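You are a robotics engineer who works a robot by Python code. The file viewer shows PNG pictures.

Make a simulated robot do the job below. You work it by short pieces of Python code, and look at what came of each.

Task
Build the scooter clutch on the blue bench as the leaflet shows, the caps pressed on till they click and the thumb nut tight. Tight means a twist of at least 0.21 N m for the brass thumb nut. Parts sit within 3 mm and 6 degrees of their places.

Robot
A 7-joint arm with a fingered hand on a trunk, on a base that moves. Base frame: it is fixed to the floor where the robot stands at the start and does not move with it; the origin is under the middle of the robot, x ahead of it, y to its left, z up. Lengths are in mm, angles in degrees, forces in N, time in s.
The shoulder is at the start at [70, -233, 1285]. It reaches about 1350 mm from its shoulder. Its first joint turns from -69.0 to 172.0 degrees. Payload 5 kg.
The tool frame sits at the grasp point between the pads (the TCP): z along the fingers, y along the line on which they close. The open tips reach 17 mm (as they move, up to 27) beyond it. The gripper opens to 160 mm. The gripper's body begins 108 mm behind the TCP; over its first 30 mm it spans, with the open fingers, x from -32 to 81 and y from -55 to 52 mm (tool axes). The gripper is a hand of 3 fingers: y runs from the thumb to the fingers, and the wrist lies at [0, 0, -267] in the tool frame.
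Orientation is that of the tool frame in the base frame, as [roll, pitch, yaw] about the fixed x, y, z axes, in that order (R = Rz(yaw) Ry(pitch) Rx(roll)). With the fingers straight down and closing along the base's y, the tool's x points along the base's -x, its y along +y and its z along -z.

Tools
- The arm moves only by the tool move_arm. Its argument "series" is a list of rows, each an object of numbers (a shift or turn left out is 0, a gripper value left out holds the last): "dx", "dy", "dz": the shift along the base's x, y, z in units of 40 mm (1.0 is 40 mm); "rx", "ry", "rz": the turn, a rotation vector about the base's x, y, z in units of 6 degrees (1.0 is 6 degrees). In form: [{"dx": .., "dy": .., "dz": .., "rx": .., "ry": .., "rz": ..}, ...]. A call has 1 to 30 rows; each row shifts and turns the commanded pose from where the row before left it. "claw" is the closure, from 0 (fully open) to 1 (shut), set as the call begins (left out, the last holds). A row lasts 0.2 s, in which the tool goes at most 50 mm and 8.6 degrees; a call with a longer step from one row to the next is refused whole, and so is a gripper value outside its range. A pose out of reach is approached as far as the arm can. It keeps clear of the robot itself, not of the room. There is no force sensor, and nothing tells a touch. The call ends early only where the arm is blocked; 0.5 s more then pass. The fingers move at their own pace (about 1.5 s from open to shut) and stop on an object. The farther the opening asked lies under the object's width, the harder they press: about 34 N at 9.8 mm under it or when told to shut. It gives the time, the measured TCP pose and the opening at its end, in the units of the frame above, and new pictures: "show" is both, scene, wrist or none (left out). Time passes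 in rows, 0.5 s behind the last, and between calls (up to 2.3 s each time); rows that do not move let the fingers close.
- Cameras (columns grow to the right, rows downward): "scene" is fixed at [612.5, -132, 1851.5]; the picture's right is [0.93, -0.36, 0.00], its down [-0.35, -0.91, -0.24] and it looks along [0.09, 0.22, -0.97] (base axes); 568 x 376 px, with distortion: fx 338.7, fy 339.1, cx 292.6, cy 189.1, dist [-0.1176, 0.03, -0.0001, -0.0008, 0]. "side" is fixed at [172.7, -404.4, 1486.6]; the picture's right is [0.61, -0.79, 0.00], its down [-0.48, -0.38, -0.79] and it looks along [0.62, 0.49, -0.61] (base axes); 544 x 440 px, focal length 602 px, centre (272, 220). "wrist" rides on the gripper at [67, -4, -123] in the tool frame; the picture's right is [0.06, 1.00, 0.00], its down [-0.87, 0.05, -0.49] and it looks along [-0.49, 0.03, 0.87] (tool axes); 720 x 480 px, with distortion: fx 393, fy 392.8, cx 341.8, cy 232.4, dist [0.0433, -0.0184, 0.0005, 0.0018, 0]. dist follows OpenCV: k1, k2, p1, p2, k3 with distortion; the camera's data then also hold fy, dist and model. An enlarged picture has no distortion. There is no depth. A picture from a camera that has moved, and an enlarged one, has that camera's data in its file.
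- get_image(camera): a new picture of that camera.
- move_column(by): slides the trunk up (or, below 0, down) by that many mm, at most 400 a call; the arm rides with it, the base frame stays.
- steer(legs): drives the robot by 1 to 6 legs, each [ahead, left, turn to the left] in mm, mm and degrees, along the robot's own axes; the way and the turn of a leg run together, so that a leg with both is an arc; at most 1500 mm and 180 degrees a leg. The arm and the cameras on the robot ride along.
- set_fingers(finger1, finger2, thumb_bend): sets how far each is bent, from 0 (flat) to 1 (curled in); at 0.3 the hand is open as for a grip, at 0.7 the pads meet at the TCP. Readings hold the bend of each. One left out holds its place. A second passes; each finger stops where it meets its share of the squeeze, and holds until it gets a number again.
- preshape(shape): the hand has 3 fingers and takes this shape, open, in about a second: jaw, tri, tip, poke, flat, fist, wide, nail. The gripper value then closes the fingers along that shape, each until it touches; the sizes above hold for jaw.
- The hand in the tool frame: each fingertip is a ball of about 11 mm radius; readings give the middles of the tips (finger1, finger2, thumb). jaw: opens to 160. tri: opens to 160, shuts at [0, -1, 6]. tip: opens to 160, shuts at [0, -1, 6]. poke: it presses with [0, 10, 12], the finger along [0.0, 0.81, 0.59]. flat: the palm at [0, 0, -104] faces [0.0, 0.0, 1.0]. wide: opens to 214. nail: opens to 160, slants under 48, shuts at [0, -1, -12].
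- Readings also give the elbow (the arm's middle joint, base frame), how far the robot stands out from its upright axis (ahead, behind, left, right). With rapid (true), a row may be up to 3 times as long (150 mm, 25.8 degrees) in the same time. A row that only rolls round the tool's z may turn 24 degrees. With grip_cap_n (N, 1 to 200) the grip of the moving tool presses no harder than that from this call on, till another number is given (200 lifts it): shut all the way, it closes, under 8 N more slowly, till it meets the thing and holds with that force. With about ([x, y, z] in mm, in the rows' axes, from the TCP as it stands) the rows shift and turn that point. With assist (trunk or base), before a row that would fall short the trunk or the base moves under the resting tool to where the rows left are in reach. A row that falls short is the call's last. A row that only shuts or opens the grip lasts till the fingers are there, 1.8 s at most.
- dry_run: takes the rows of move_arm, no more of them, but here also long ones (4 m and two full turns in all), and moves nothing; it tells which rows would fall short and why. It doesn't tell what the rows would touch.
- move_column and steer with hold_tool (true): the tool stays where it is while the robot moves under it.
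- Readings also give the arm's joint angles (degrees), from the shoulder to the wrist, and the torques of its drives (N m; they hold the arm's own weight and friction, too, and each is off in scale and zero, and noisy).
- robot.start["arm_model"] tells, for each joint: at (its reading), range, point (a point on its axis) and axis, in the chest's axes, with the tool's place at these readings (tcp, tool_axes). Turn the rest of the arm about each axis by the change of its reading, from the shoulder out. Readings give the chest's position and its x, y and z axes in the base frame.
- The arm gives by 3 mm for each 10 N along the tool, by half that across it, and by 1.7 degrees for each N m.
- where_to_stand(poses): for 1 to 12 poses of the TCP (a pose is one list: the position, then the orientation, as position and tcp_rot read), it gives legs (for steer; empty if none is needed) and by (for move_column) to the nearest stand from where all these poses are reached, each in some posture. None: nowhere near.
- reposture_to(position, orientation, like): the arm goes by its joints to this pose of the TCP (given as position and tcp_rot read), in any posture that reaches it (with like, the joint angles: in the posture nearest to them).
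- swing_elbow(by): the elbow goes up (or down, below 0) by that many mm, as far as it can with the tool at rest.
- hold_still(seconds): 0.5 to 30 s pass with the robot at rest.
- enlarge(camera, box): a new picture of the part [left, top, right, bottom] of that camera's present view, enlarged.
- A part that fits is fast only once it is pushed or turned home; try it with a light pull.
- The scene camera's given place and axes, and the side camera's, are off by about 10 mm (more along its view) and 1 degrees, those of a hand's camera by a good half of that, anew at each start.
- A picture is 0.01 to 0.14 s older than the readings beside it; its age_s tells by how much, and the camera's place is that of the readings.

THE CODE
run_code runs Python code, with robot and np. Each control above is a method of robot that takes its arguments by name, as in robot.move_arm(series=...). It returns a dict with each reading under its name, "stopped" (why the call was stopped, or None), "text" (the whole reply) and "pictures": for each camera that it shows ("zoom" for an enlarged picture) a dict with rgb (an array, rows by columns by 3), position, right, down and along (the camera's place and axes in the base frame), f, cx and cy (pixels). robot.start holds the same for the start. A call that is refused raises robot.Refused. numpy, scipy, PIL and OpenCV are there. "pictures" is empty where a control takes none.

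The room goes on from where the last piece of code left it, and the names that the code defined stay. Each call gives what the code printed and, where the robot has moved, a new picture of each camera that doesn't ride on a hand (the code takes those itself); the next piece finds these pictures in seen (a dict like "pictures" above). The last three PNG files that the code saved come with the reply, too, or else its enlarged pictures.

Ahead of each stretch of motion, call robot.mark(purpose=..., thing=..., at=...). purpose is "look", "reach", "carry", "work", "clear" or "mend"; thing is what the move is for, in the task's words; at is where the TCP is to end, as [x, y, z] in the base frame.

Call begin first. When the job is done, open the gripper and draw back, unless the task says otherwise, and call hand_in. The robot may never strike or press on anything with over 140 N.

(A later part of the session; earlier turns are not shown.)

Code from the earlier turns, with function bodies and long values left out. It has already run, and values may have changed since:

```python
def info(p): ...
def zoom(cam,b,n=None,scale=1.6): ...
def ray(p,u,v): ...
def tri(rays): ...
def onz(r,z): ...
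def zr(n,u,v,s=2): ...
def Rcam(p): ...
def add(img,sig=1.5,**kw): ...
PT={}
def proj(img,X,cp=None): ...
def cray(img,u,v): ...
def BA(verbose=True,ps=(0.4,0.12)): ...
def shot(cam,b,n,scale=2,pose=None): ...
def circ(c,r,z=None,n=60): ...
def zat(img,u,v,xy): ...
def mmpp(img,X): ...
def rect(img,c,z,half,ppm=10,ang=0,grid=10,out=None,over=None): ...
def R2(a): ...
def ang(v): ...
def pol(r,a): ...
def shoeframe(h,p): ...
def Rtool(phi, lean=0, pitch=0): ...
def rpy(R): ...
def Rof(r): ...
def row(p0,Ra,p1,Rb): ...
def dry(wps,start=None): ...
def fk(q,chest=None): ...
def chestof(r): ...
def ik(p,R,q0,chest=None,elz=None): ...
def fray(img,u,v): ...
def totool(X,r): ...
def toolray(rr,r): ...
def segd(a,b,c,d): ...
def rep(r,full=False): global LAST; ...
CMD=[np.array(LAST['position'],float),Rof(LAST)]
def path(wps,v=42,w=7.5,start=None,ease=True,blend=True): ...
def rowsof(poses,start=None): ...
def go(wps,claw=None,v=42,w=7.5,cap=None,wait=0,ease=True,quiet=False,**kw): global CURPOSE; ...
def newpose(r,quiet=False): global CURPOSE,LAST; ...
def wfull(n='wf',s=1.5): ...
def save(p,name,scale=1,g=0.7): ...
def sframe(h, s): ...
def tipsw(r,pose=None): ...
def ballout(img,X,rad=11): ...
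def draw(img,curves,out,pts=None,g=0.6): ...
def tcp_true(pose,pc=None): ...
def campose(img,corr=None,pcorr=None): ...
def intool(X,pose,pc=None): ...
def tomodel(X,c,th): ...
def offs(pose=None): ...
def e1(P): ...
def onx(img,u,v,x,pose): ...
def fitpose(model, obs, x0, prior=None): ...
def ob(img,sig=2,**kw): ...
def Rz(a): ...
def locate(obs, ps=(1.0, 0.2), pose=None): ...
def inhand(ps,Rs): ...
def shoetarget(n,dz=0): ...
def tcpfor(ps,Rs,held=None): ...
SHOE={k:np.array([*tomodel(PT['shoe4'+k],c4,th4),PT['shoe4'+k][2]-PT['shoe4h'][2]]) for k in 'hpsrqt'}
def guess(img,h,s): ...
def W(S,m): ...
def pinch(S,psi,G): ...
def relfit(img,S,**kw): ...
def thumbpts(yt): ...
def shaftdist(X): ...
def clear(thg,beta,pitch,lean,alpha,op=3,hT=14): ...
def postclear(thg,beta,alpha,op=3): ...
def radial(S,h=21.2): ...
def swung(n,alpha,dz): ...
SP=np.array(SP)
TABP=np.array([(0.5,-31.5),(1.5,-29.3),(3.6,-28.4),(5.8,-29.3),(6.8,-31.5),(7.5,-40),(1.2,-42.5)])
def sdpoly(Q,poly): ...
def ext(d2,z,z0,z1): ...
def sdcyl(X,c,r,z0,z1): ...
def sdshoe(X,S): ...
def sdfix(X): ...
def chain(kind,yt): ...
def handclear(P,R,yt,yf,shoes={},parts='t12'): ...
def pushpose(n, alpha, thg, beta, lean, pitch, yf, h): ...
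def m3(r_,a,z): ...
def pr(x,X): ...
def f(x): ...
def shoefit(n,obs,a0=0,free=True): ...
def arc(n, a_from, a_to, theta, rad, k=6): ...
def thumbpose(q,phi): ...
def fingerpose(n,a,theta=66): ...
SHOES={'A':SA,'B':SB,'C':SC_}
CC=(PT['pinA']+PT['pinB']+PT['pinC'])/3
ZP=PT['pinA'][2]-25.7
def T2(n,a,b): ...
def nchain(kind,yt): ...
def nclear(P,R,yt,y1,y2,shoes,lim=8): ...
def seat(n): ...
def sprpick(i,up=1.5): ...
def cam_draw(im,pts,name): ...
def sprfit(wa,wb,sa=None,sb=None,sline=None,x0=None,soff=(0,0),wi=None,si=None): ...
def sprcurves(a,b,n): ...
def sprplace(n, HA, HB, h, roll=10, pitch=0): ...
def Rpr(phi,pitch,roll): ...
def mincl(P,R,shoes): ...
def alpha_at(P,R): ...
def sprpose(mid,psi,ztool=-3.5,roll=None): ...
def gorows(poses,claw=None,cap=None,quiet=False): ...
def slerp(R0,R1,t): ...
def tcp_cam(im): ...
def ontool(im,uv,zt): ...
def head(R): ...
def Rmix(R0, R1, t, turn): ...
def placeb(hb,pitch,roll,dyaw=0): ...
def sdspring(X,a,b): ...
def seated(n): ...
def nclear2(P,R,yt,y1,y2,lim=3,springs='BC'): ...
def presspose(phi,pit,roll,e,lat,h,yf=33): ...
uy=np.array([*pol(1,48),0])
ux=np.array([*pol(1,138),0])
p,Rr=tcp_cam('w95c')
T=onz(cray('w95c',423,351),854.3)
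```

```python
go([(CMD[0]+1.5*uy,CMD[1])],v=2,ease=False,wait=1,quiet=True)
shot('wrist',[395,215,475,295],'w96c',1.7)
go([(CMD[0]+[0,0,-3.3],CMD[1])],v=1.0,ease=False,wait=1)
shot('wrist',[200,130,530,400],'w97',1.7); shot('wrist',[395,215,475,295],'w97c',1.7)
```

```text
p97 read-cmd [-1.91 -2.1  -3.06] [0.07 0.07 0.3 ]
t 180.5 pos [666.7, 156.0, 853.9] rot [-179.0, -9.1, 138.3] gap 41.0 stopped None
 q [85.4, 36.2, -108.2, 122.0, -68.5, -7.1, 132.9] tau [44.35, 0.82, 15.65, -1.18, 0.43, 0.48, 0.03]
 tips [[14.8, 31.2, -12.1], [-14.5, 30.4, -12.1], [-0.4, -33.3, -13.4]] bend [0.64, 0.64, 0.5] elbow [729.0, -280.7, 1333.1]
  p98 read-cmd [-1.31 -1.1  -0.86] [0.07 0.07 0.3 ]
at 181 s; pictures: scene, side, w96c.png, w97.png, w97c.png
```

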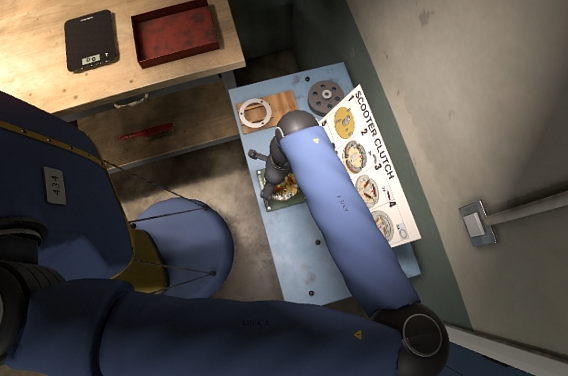

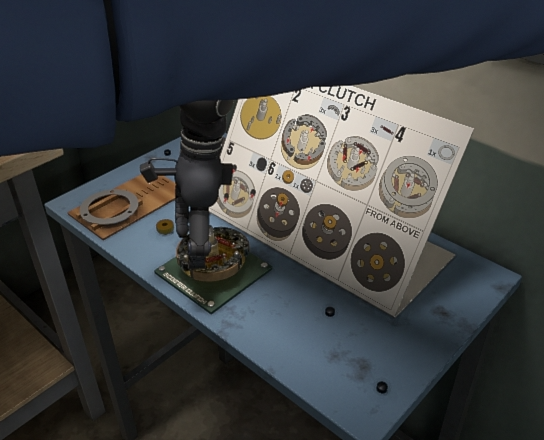

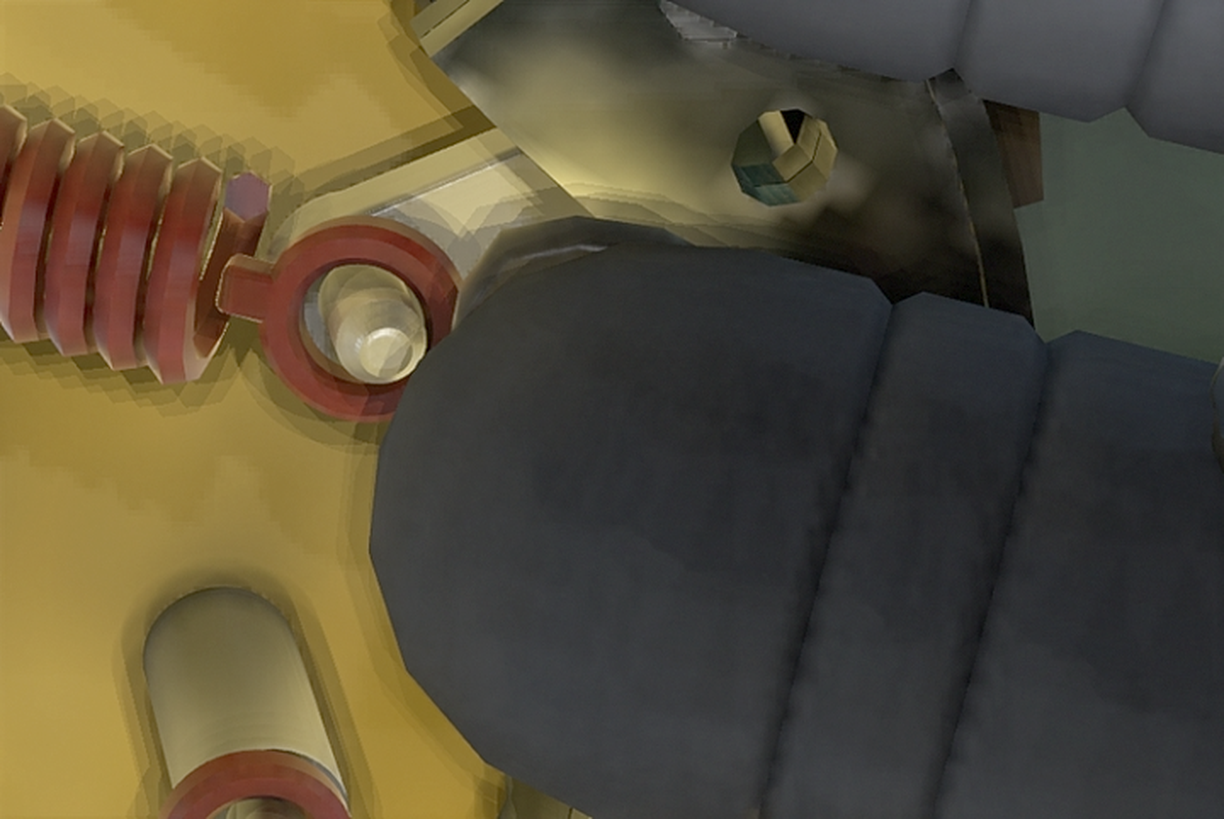

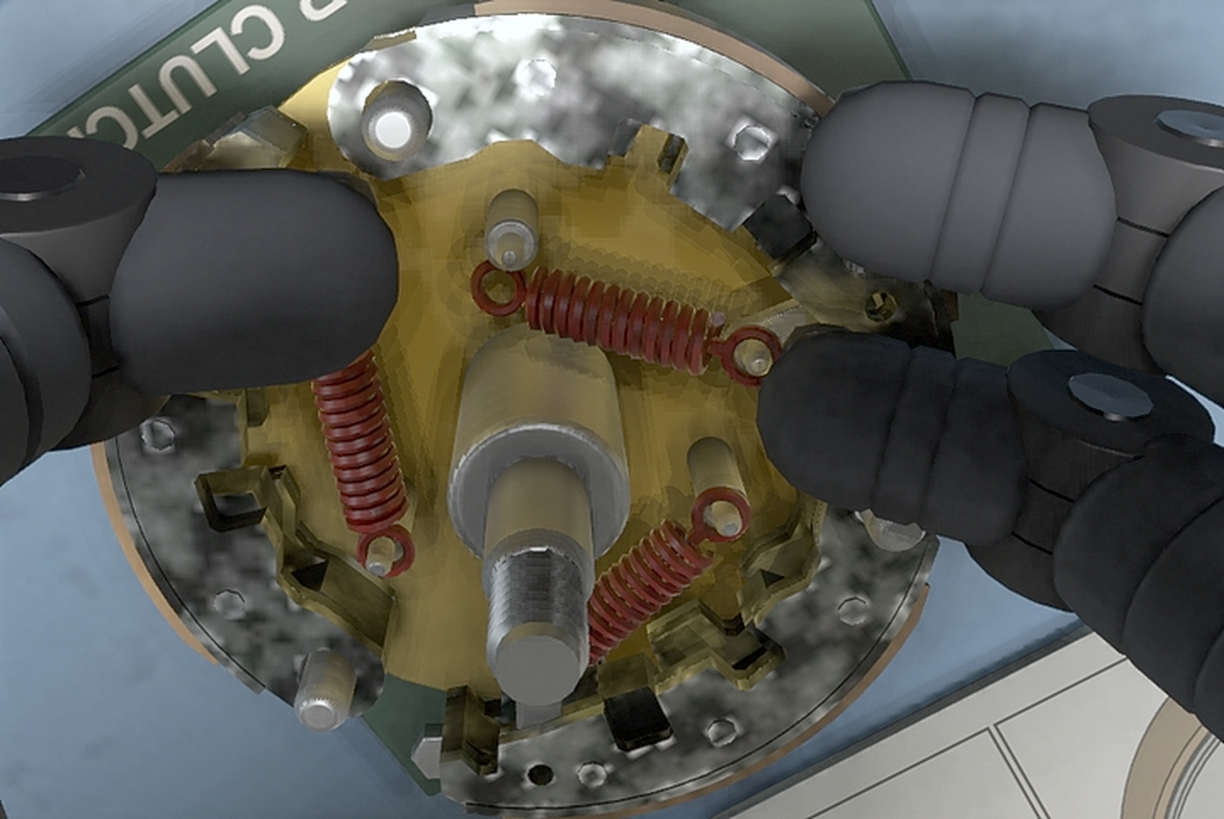

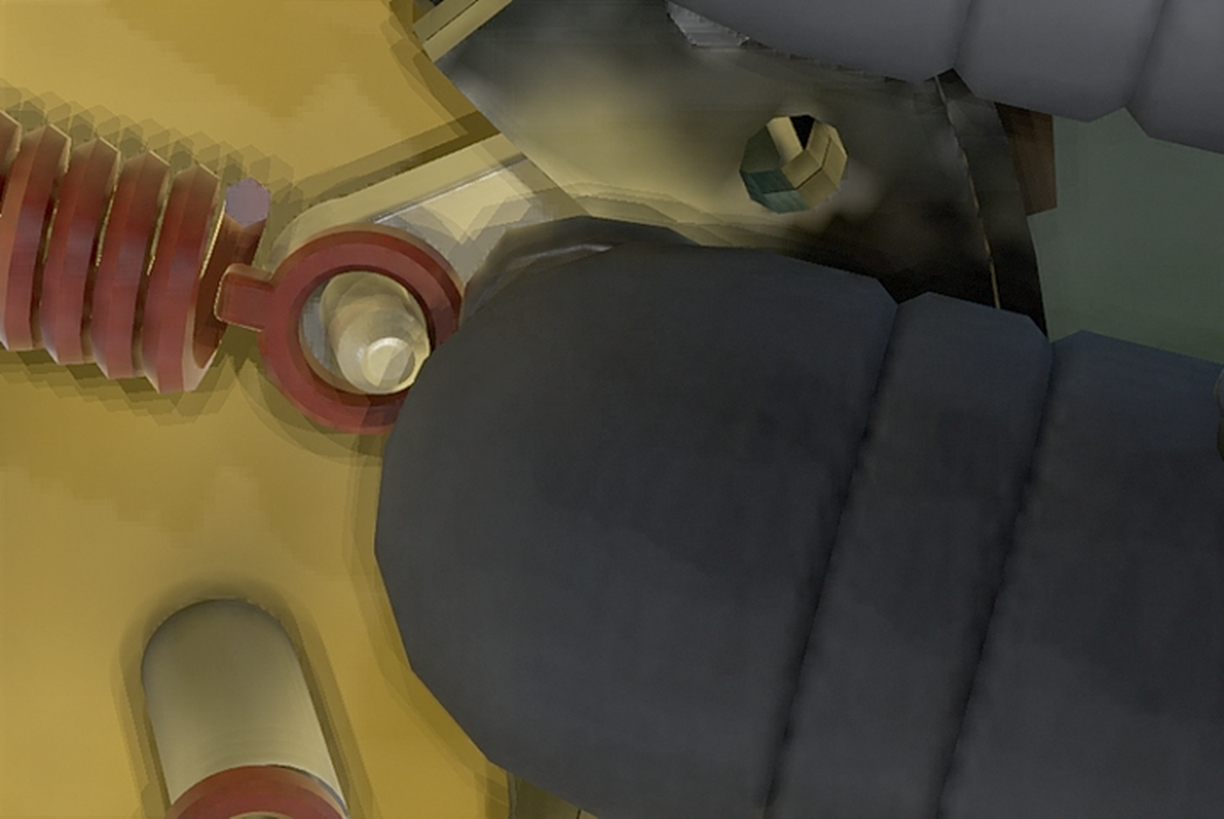

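```python
shot('wrist',[280,180,440,290],'w97b',1.7)
locate(ob('w97',2,pinA=(392,130),postB=(378,568),postC=(728,528),shaft=(538,670),pinB=(319,713),postA=(510,258)))
p,Rr=tcp_cam('w97c'); print(p-CMD[0])
T=onz(cray('w97c',385,361),854.3); print('tab',T,Rr.T@(T-p))
for uv in [(461,320),(466,290)]:
    X=ontool('w97c',uv,-0.9); print(X,(p+Rr@X)[2]-ZP)
```

```text
locate [-0.52 -0.22 -0.35 -0.04 -0.06  0.08] res [-0.02  0.67  0.04 -0.34  0.44 -0.29 -0.29 -0.52 -0.12  0.92 -0.04 -0.33]
true-cmd (array([-1.83, -1.32, -1.21]), array([0.03, 0.02, 0.38]))
[-0.69 -1.05 -0.83]
tab [693.74 163.   854.3 ] [-14.89  22.68  -3.14]
[-14.27  25.82  -0.9 ] 18.11374081467693
[-12.96  25.78  -0.9 ] 18.319687637965785
at 181 s; pictures: w97b.png
```

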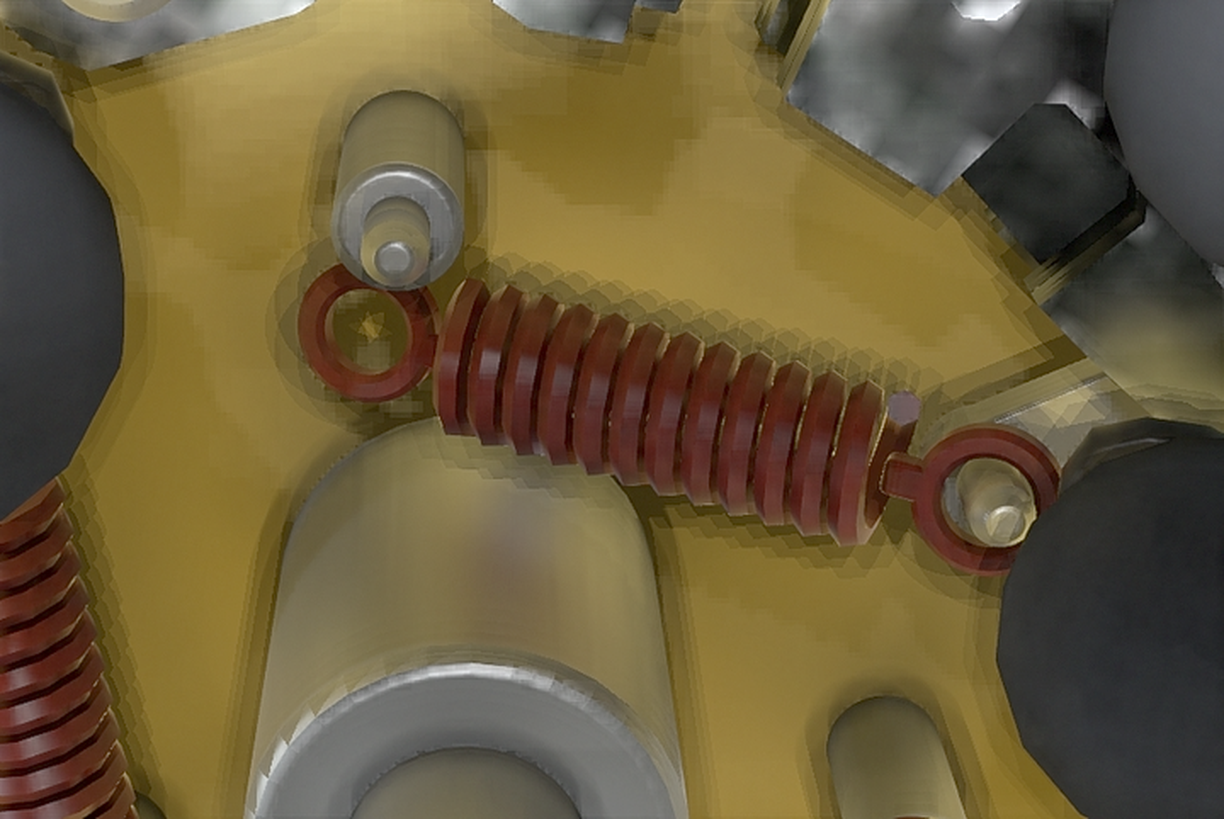

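```python
go([(CMD[0]-0.9*uy+[0,0,-0.3],CMD[1]),(CMD[0]-1.0*uy+[0,0,-0.9],CMD[1])],v=0.6,ease=False,wait=1)
shot('wrist',[200,130,530,400],'w99',1.7); shot('wrist',[280,180,440,290],'w99b',1.7); shot('wrist',[395,215,475,295],'w99c',1.7)
```

```text
t 181.4 pos [666.7, 157.4, 853.2] rot [-179.0, -9.1, 138.3] gap 41.2 stopped None
 q [85.3, 36.2, -108.3, 122.0, -68.5, -7.2, 132.9] tau [43.89, 0.56, 15.54, -0.93, 0.29, 0.74, -0.02]
 tips [[14.8, 31.2, -12.1], [-14.8, 32.2, -11.6], [-0.4, -33.3, -13.4]] bend [0.64, 0.64, 0.5] elbow [726.1, -280.1, 1334.4]
  p99 read-cmd [-0.64  1.04 -0.66] [0.07 0.07 0.3 ]
at 181 s; pictures: scene, side, w99.png, w99b.png, w99c.png
```

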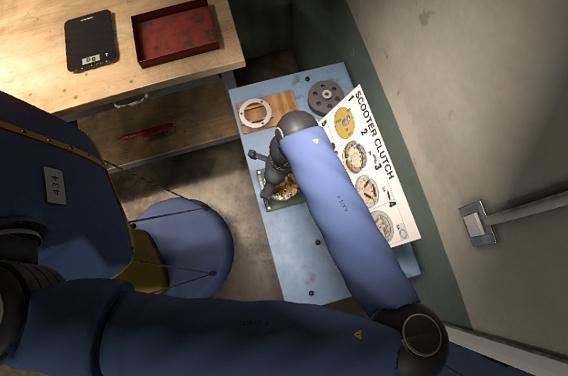

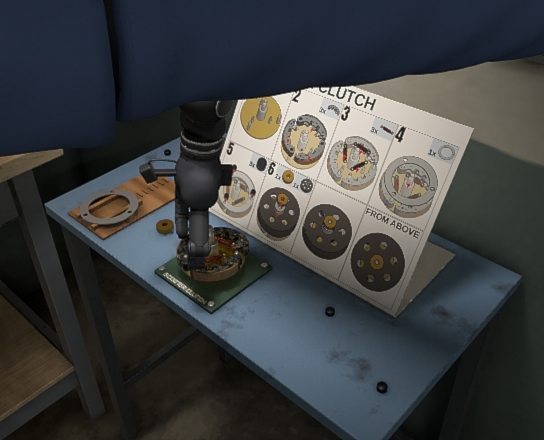

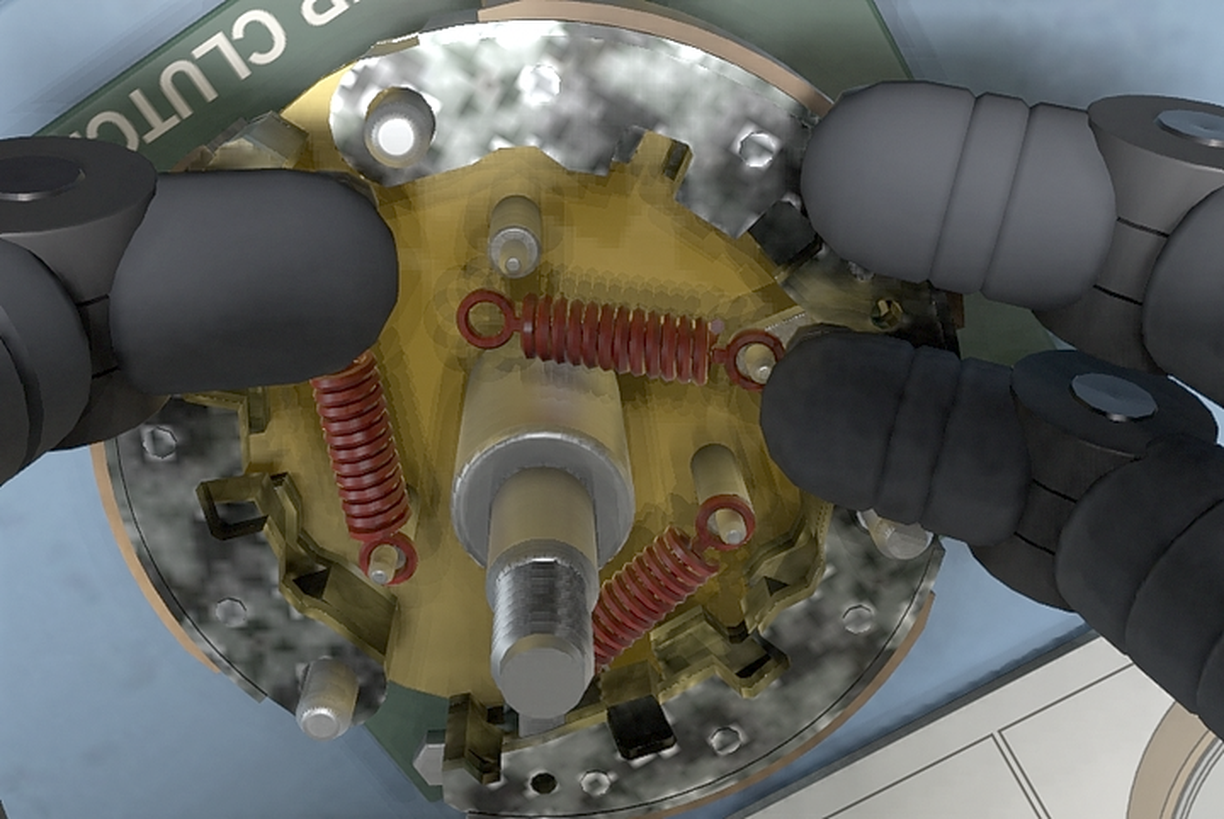

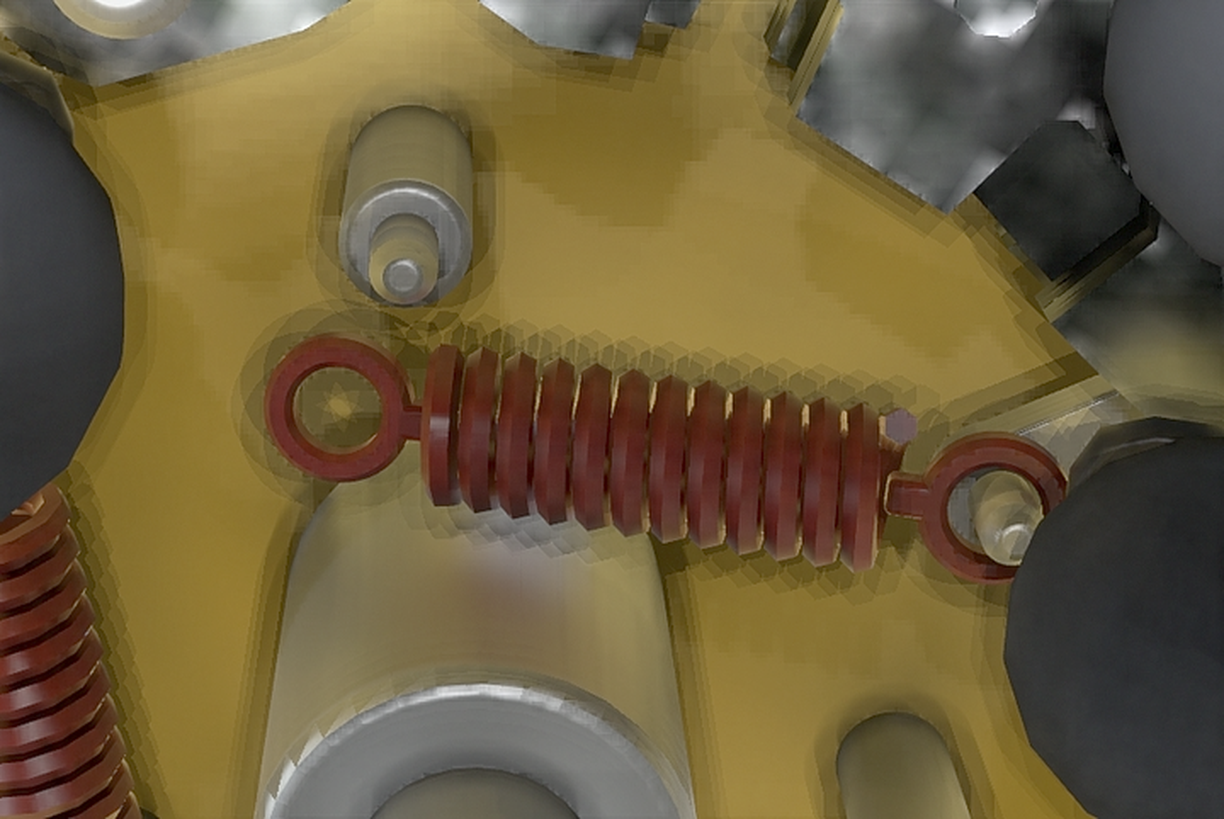

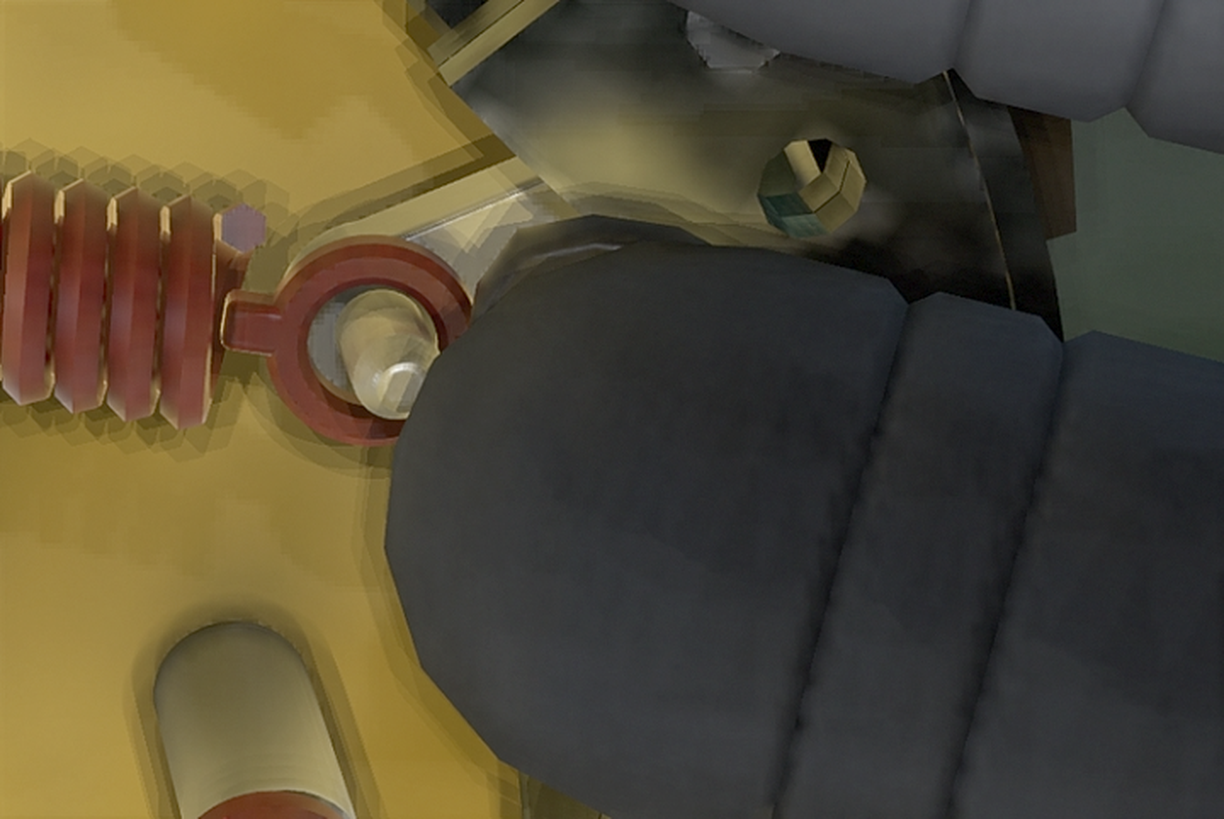

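```python
locate(ob('w99',2,pinA=(394,138),postB=(380,576),postC=(733,536),shaft=(542,680),pinB=(320,723))+ob('w99b',3,postA=(403,276)))
p,Rr=tcp_cam('w99c'); print(p-CMD[0])
T=onz(cray('w99c',402,384),854.3); print('tab',T,Rr.T@(T-p))
X=ontool('w99c',(471,320),-0.9); print(X,(p+Rr@X)[2]-ZP)
def eyeA(im,uva,uvb,hb=15.8):
    b=onz(cray(im,*uvb),ZP+hb); u_=np.array([*pol(1,ang(T-PT['postA'])),0]); v_=np.array([-u_[1],u_[0],0])
    for ha in (10,13,16,19,22):
        a=onz(cray(im,*uva),ZP+ha); e=a-PT['postA']; w=np.linalg.norm(proj(im,a+4.25*u_)-proj(im,a-4.25*u_))
        print(ha,'len %.2f'%np.linalg.norm(a-b),'along %.1f outer %.1f'%(e@u_,e@v_),'px %.0f'%w)
    print('b px %.0f'%np.linalg.norm(proj(im,b+4.25*u_)-proj(im,b-4.25*u_)),'b-tab',(b-T)[:2])
eyeA('w99b',(339,408),(996,508))
```

```text
locate [ 0.03  0.   -0.21  0.03  0.01 -0.  ] res [ 0.27  0.13  0.01 -0.28 -0.23 -0.31 -0.29  0.17  0.18  0.35  0.07 -0.1 ]
true-cmd (array([-0.61,  1.04, -0.87]), array([0.1 , 0.08, 0.3 ]))
[-0.76 -0.29 -0.9 ]
tab [693.74 163.15 854.3 ] [-15.16  23.28  -4.19]
[-14.2   26.28  -0.9 ] 17.134709472091345
10 len 35.05 along 1.0 outer -11.3 px 158
13 len 34.66 along 0.6 outer -10.2 px 161
16 len 34.57 along 0.3 outer -9.1 px 165
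19 len 34.77 along -0.0 outer -8.0 px 168
22 len 35.27 along -0.3 outer -6.9 px 172
b px 157 b-tab [-0.05 -0.28]
at 181 s; pictures: none, as the robot has not moved
```

```python
go([(CMD[0]-0.8*uy-1.0*ux+[0,0,-0.7],CMD[1])],v=0.5,ease=False,wait=1)
shot('wrist',[200,130,530,400],'w100',1.7); shot('wrist',[280,180,440,290],'w100b',1.7); shot('wrist',[395,215,475,295],'w100c',1.7)
```

```text
t 182.5 pos [666.7, 155.9, 853.2] rot [-179.0, -9.1, 138.4] gap 41.4 stopped None
 q [85.3, 36.4, -108.3, 122.1, -68.5, -7.2, 132.7] tau [44.32, 0.95, 14.92, -1.22, 0.23, 0.66, -0.01]
 tips [[14.8, 31.2, -12.1], [-15.0, 32.3, -10.7], [-0.4, -33.3, -13.4]] bend [0.64, 0.63, 0.5] elbow [725.2, -281.0, 1332.1]
  p100 read-cmd [-0.85  0.8   0.04] [0.07 0.07 0.4 ]
at 183 s; pictures: scene, side, w100.png, w100b.png, w100c.png
```

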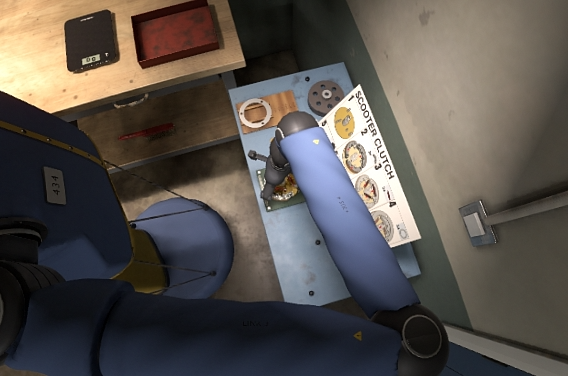

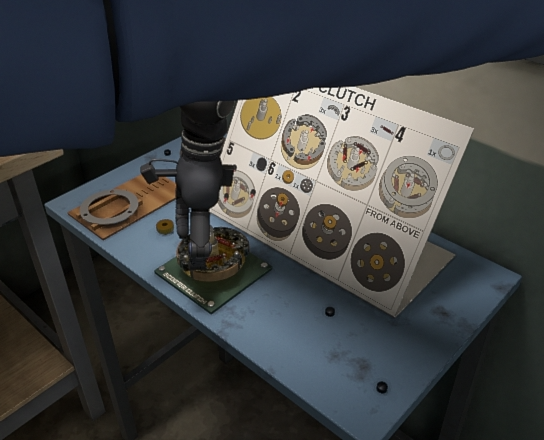

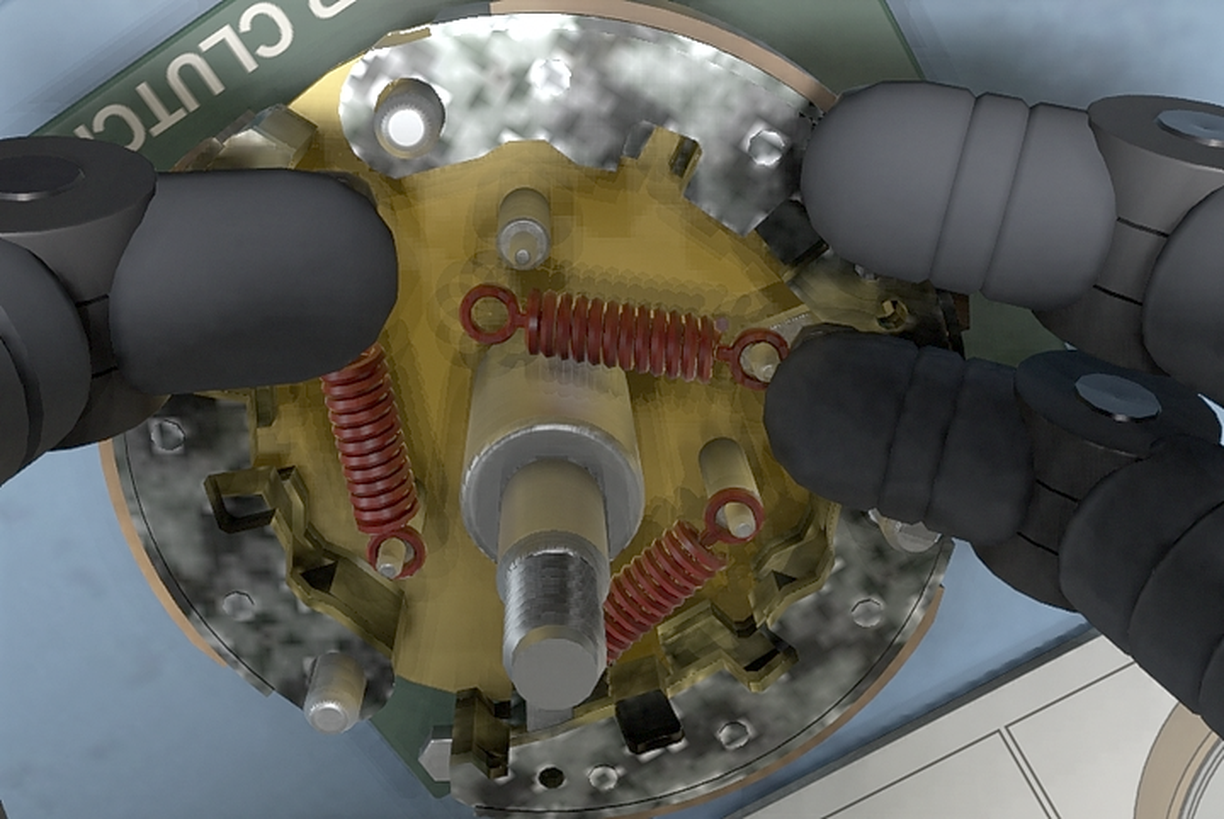

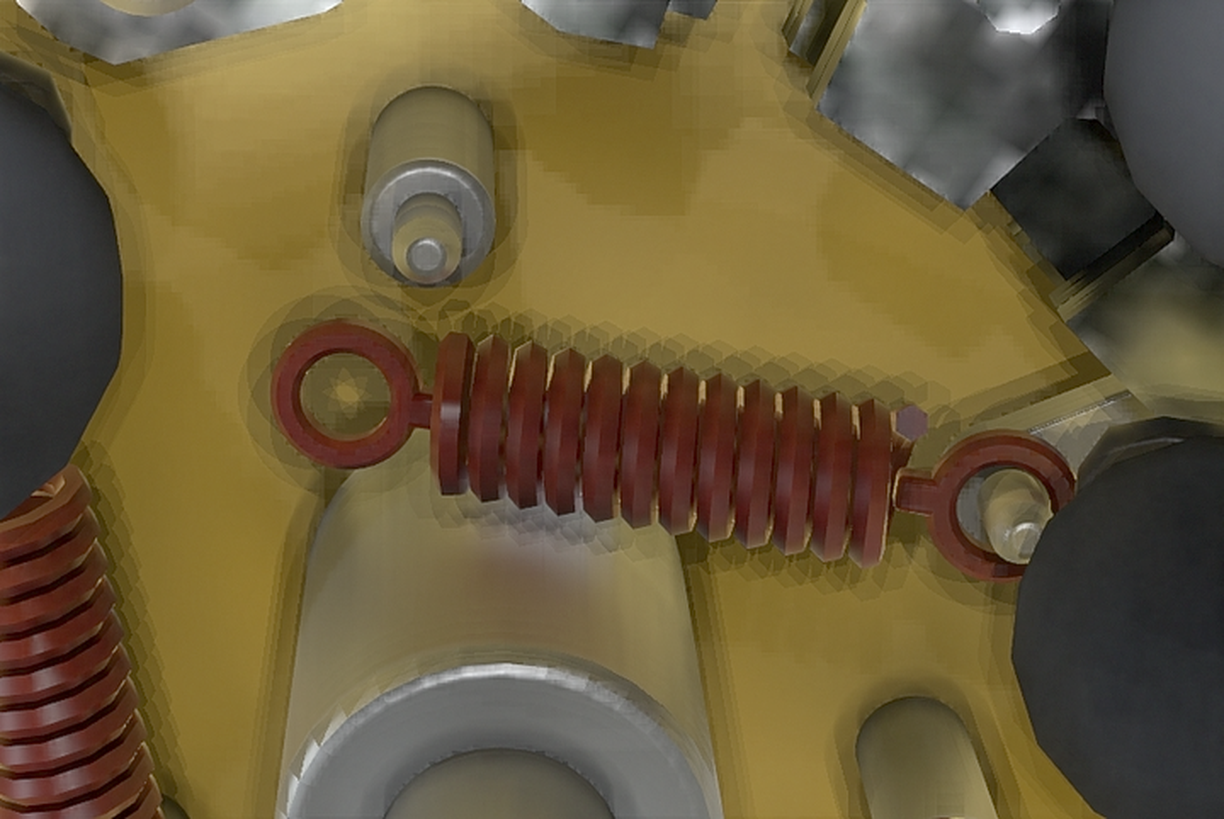

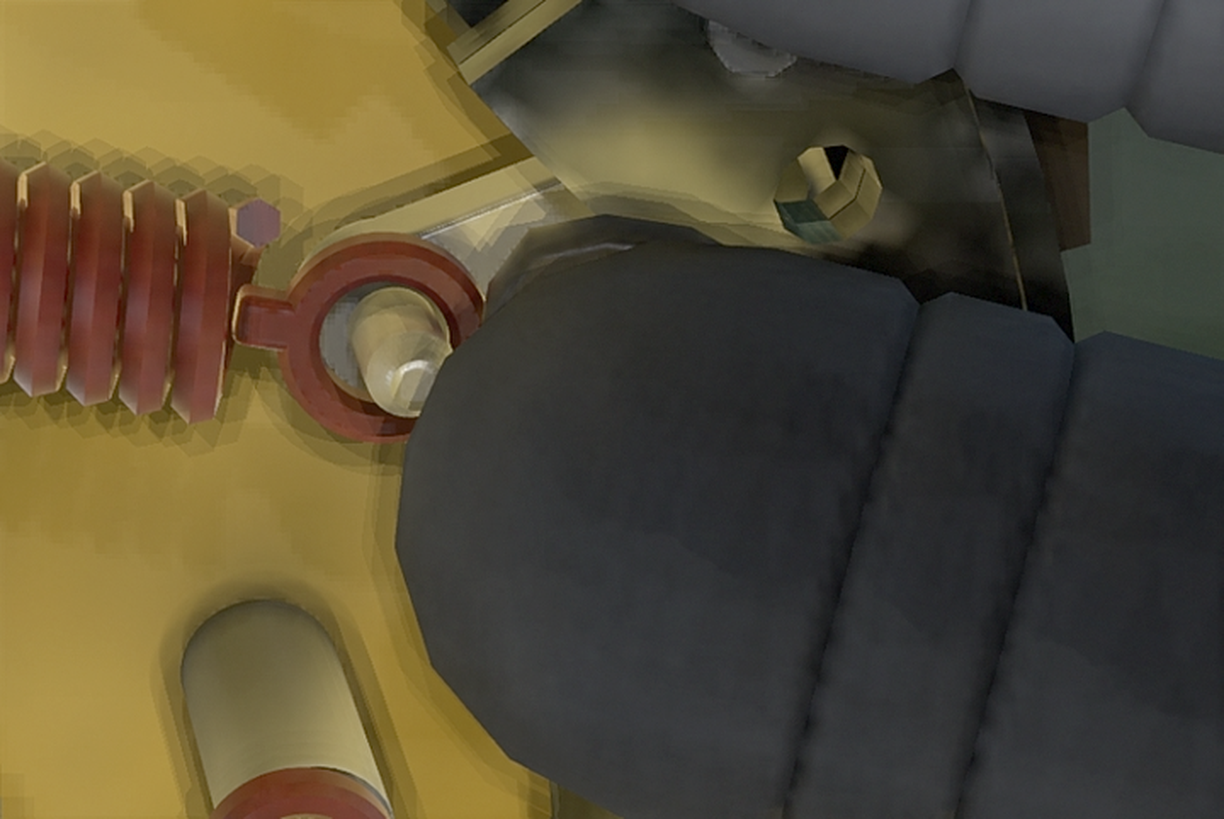

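```python
locate(ob('w100',2,pinA=(406,128),postB=(388,570),postC=(742,529),shaft=(556,673),pinB=(328,715))+ob('w100b',3,postA=(426,255)))
p,Rr=tcp_cam('w100c'); print(p-CMD[0])
T=onz(cray('w100c',413,383),854.3); print('tab',T,Rr.T@(T-p))
X=ontool('w100c',(484,320),-0.9); print(X,(p+Rr@X)[2]-ZP)
eyeA('w100b',(346,395),(1005,505))
oA=ob('w100c',4,p=(413,383),s=(828,194))+ob('w100',2,r=(767,147),q=(549,76))
ps_,Rs_=fitpose(SHOE,oA,SHOES['A'],prior=[3,3,0.1,0.2,0.2,5]); SHOES['A']=(ps_,Rs_); PT['tabA']=T; print('A alpha',(ang(Rs_[:,0])-ang(PT['pinA']-CC)+180)%360-180)
print(nclear2(p,Rr,-33.3,31.2,32.8,4))
S=SHOES['A']; poly=np.array([[*W(S,q),ZP+17.8] for q in list(SP)+[SP[0]]]); tp=np.array([[*W(S,q),ZP+14.7] for q in list(TABP)+[TABP[0]]])
draw('w100c',[poly,tp],'o1.png'); draw('w93',[poly,tp],'o2.png')
```

```text
locate [-0.41  0.05  0.84 -0.01 -0.07  0.09] res [-0.23  0.38  0.19 -0.54  0.21 -0.01 -0.47 -0.04  0.12  1.33  0.2  -0.55]
true-cmd (array([-1.27,  0.85,  0.88]), array([0.06, 0.  , 0.49]))
[-0.77 -0.71 -0.64]
tab [694.08 161.88 854.3 ] [-15.01  23.64  -4.59]
[-14.34  26.84  -0.9 ] 16.689438339469007
10 len 35.09 along 0.9 outer -11.9 px 159
13 len 34.73 along 0.6 outer -10.9 px 162
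16 len 34.66 along 0.2 outer -9.8 px 165
19 len 34.89 along -0.2 outer -8.7 px 169
22 len 35.41 along -0.6 outer -7.7 px 173
b px 157 b-tab [-0.1  -0.16]
fit rms 0.3 max 0.69 dx [-0.51 -1.15  0.01  0.03 -0.01 -1.45] sd [0.21 0.09 0.1  0.19 0.2  0.27]
A alpha -3.3371319174665928
{'t': {'shoeA': 2.6, 'shoeB': 3.0, 'sprB': 3.7}, '1': {'shoeA': 2.0}, '2': {'pin': 2.8, 'shoeA': -0.4}}
at 183 s; pictures: o1.png, o2.png
```

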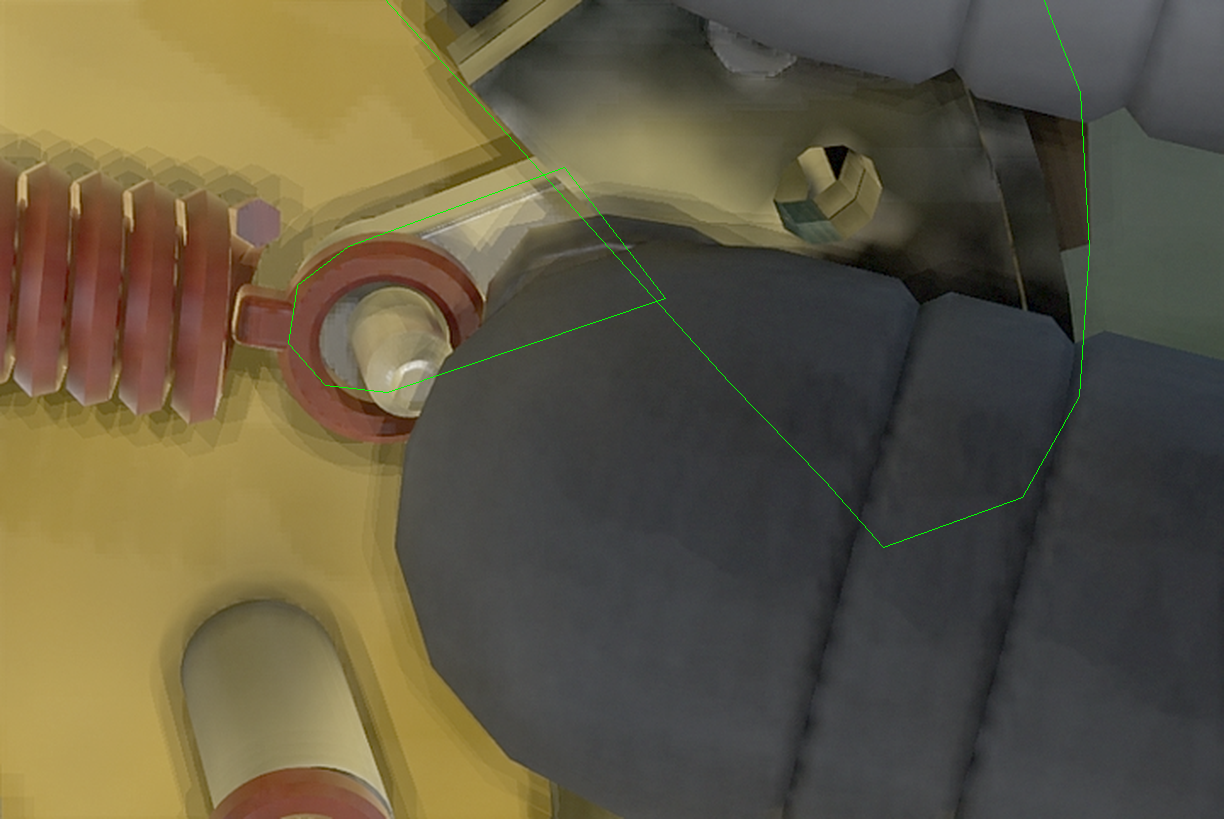

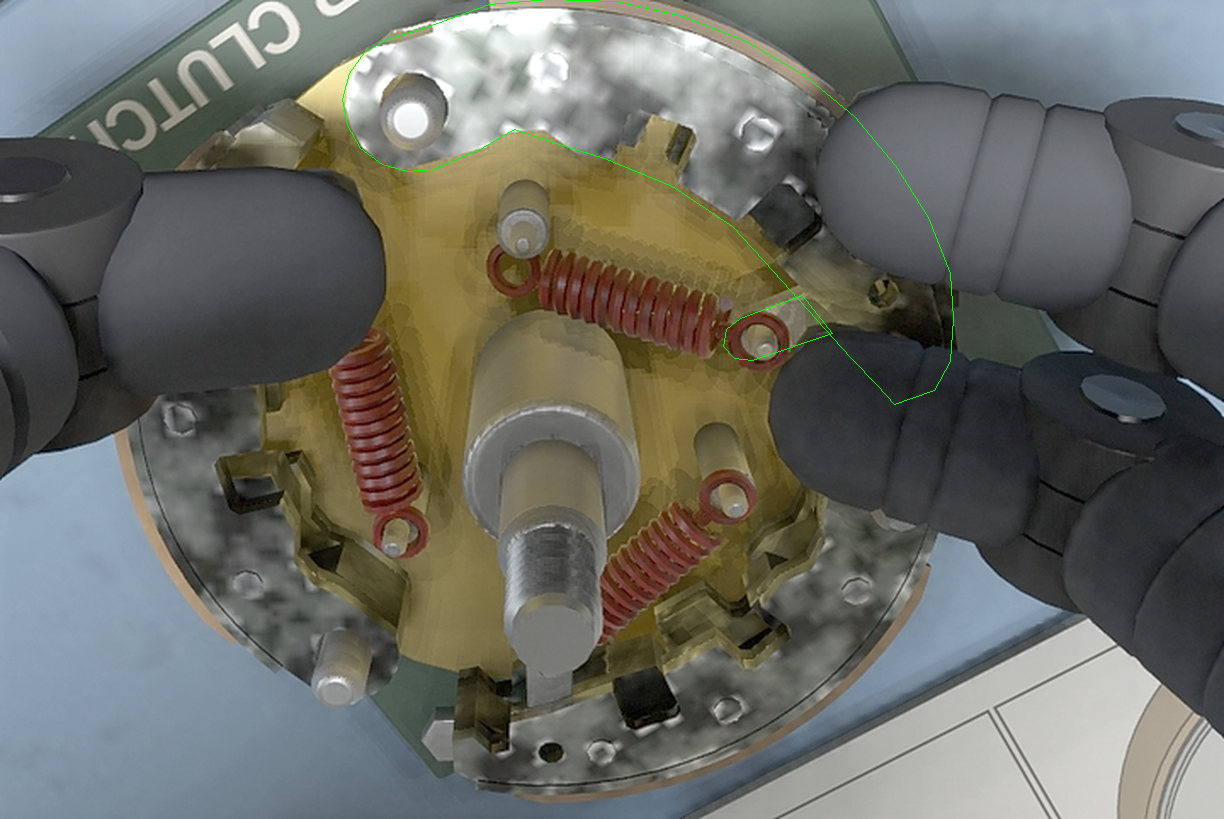

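```python
keepA=SHOES['A']
def press2(tab,phi,pit,roll,e,lat,h,yf):
    R=Rpr(phi,pit,roll); N=np.array([-15.2-lat,yf-5.9,-0.4])
    X=np.array([*(tab[:2]+pol(e,phi)),ZP+h]); return X-R@N,R
def sdshoe_nb(X,S):
    Q=(X[:,:2]-S[0][:2])@S[1][:2,:2]; z0=S[0][2]-18
    return ext(sdpoly(Q,SP),X[:,2],z0,z0+18)
CH={k:nchain(k,y) for k,y in (('t',-34.5),('1',33),('2',33))}
def clr(P,R):
    out={}
    for k,(C,Rr_) in CH.items():
        X=P+C@R.T; o=sdfix(X); o['A']=sdshoe_nb(X,SHOES['A']); o['B']=sdshoe(X,SHOES['B']); o['C']=sdshoe(X,SHOES['C'])
        for n in 'BC': o['s'+n]=sdspring(X,*seated(n))
        for n,v in o.items(): out[k+n]=float((v-Rr_).min())
    m=min(out,key=out.get); return round(out[m],1),m
import itertools
for al in (-3.3,2):
    SHOES['A']=swung('A',al,-0.3); tab=SHOES['A'][0]+SHOES['A'][1]@SHOE['p']; res=[]
    for phi,lat,roll,pit in itertools.product((20,30,38,46,54),(-5,-3.5,-2),(5,9,13),(-5,-2,1)):
        res.append((clr(*press2(tab,phi,pit,roll,2.0,lat,15.3,33)),phi,lat,roll,pit))
    res.sort(reverse=True); print(al,res[:8])
SHOES['A']=keepA
```

```text
-3.3 [((-0.6, '2pin'), 46, -2, 9, 1), ((-0.6, '1A'), 46, -2, 5, 1), ((-0.7, '2A'), 54, -2, 13, 1), ((-0.7, '2A'), 54, -2, 9, 1), ((-0.8, 'tB'), 54, -2, 5, 1), ((-1.0, '2pin'), 46, -3.5, 5, 1), ((-1.2, 'tB'), 54, -3.5, 5, 1), ((-1.2, '2pin'), 54, -5, 9, 1)]
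2 [((0.8, '2A'), 46, -3.5, 13, 1), ((0.7, '2A'), 46, -3.5, 9, 1), ((0.4, '2pin'), 46, -5, 9, 1), ((0.4, '2A'), 46, -2, 13, 1), ((0.3, '2A'), 46, -2, 9, 1), ((-0.3, '2A'), 54, -2, 13, 1), ((-0.3, '2A'), 54, -2, 9, 1), ((-0.6, 'tB'), 54, -3.5, 9, 1)]
at 183 s; pictures: none, as the robot has not moved
```

```python
go([(CMD[0]+1.8*uy+4.3*ux+[0,0,0.2],CMD[1])],v=1.0,ease=False,wait=1)
shot('wrist',[200,130,530,400],'w101',1.7); shot('wrist',[280,180,440,290],'w101b',1.7); shot('wrist',[395,215,475,295],'w101c',1.7)
```

```text
t 183.9 pos [664.0, 158.7, 852.2] rot [-179.1, -9.0, 138.3] gap 41.1 stopped None
 q [85.2, 36.0, -108.2, 122.2, -68.6, -7.5, 133.2] tau [42.11, -0.74, 14.73, -0.04, 0.92, 1.07, 0.01]
 tips [[14.8, 31.2, -12.1], [-15.2, 31.3, -11.6], [-0.4, -33.3, -13.4]] bend [0.64, 0.64, 0.5] elbow [728.3, -277.7, 1334.5]
  p101 read-cmd [-1.56 -0.61 -1.16] [ 0.07 -0.07  0.28]
at 184 s; pictures: scene, side, w101.png, w101b.png, w101c.png
```

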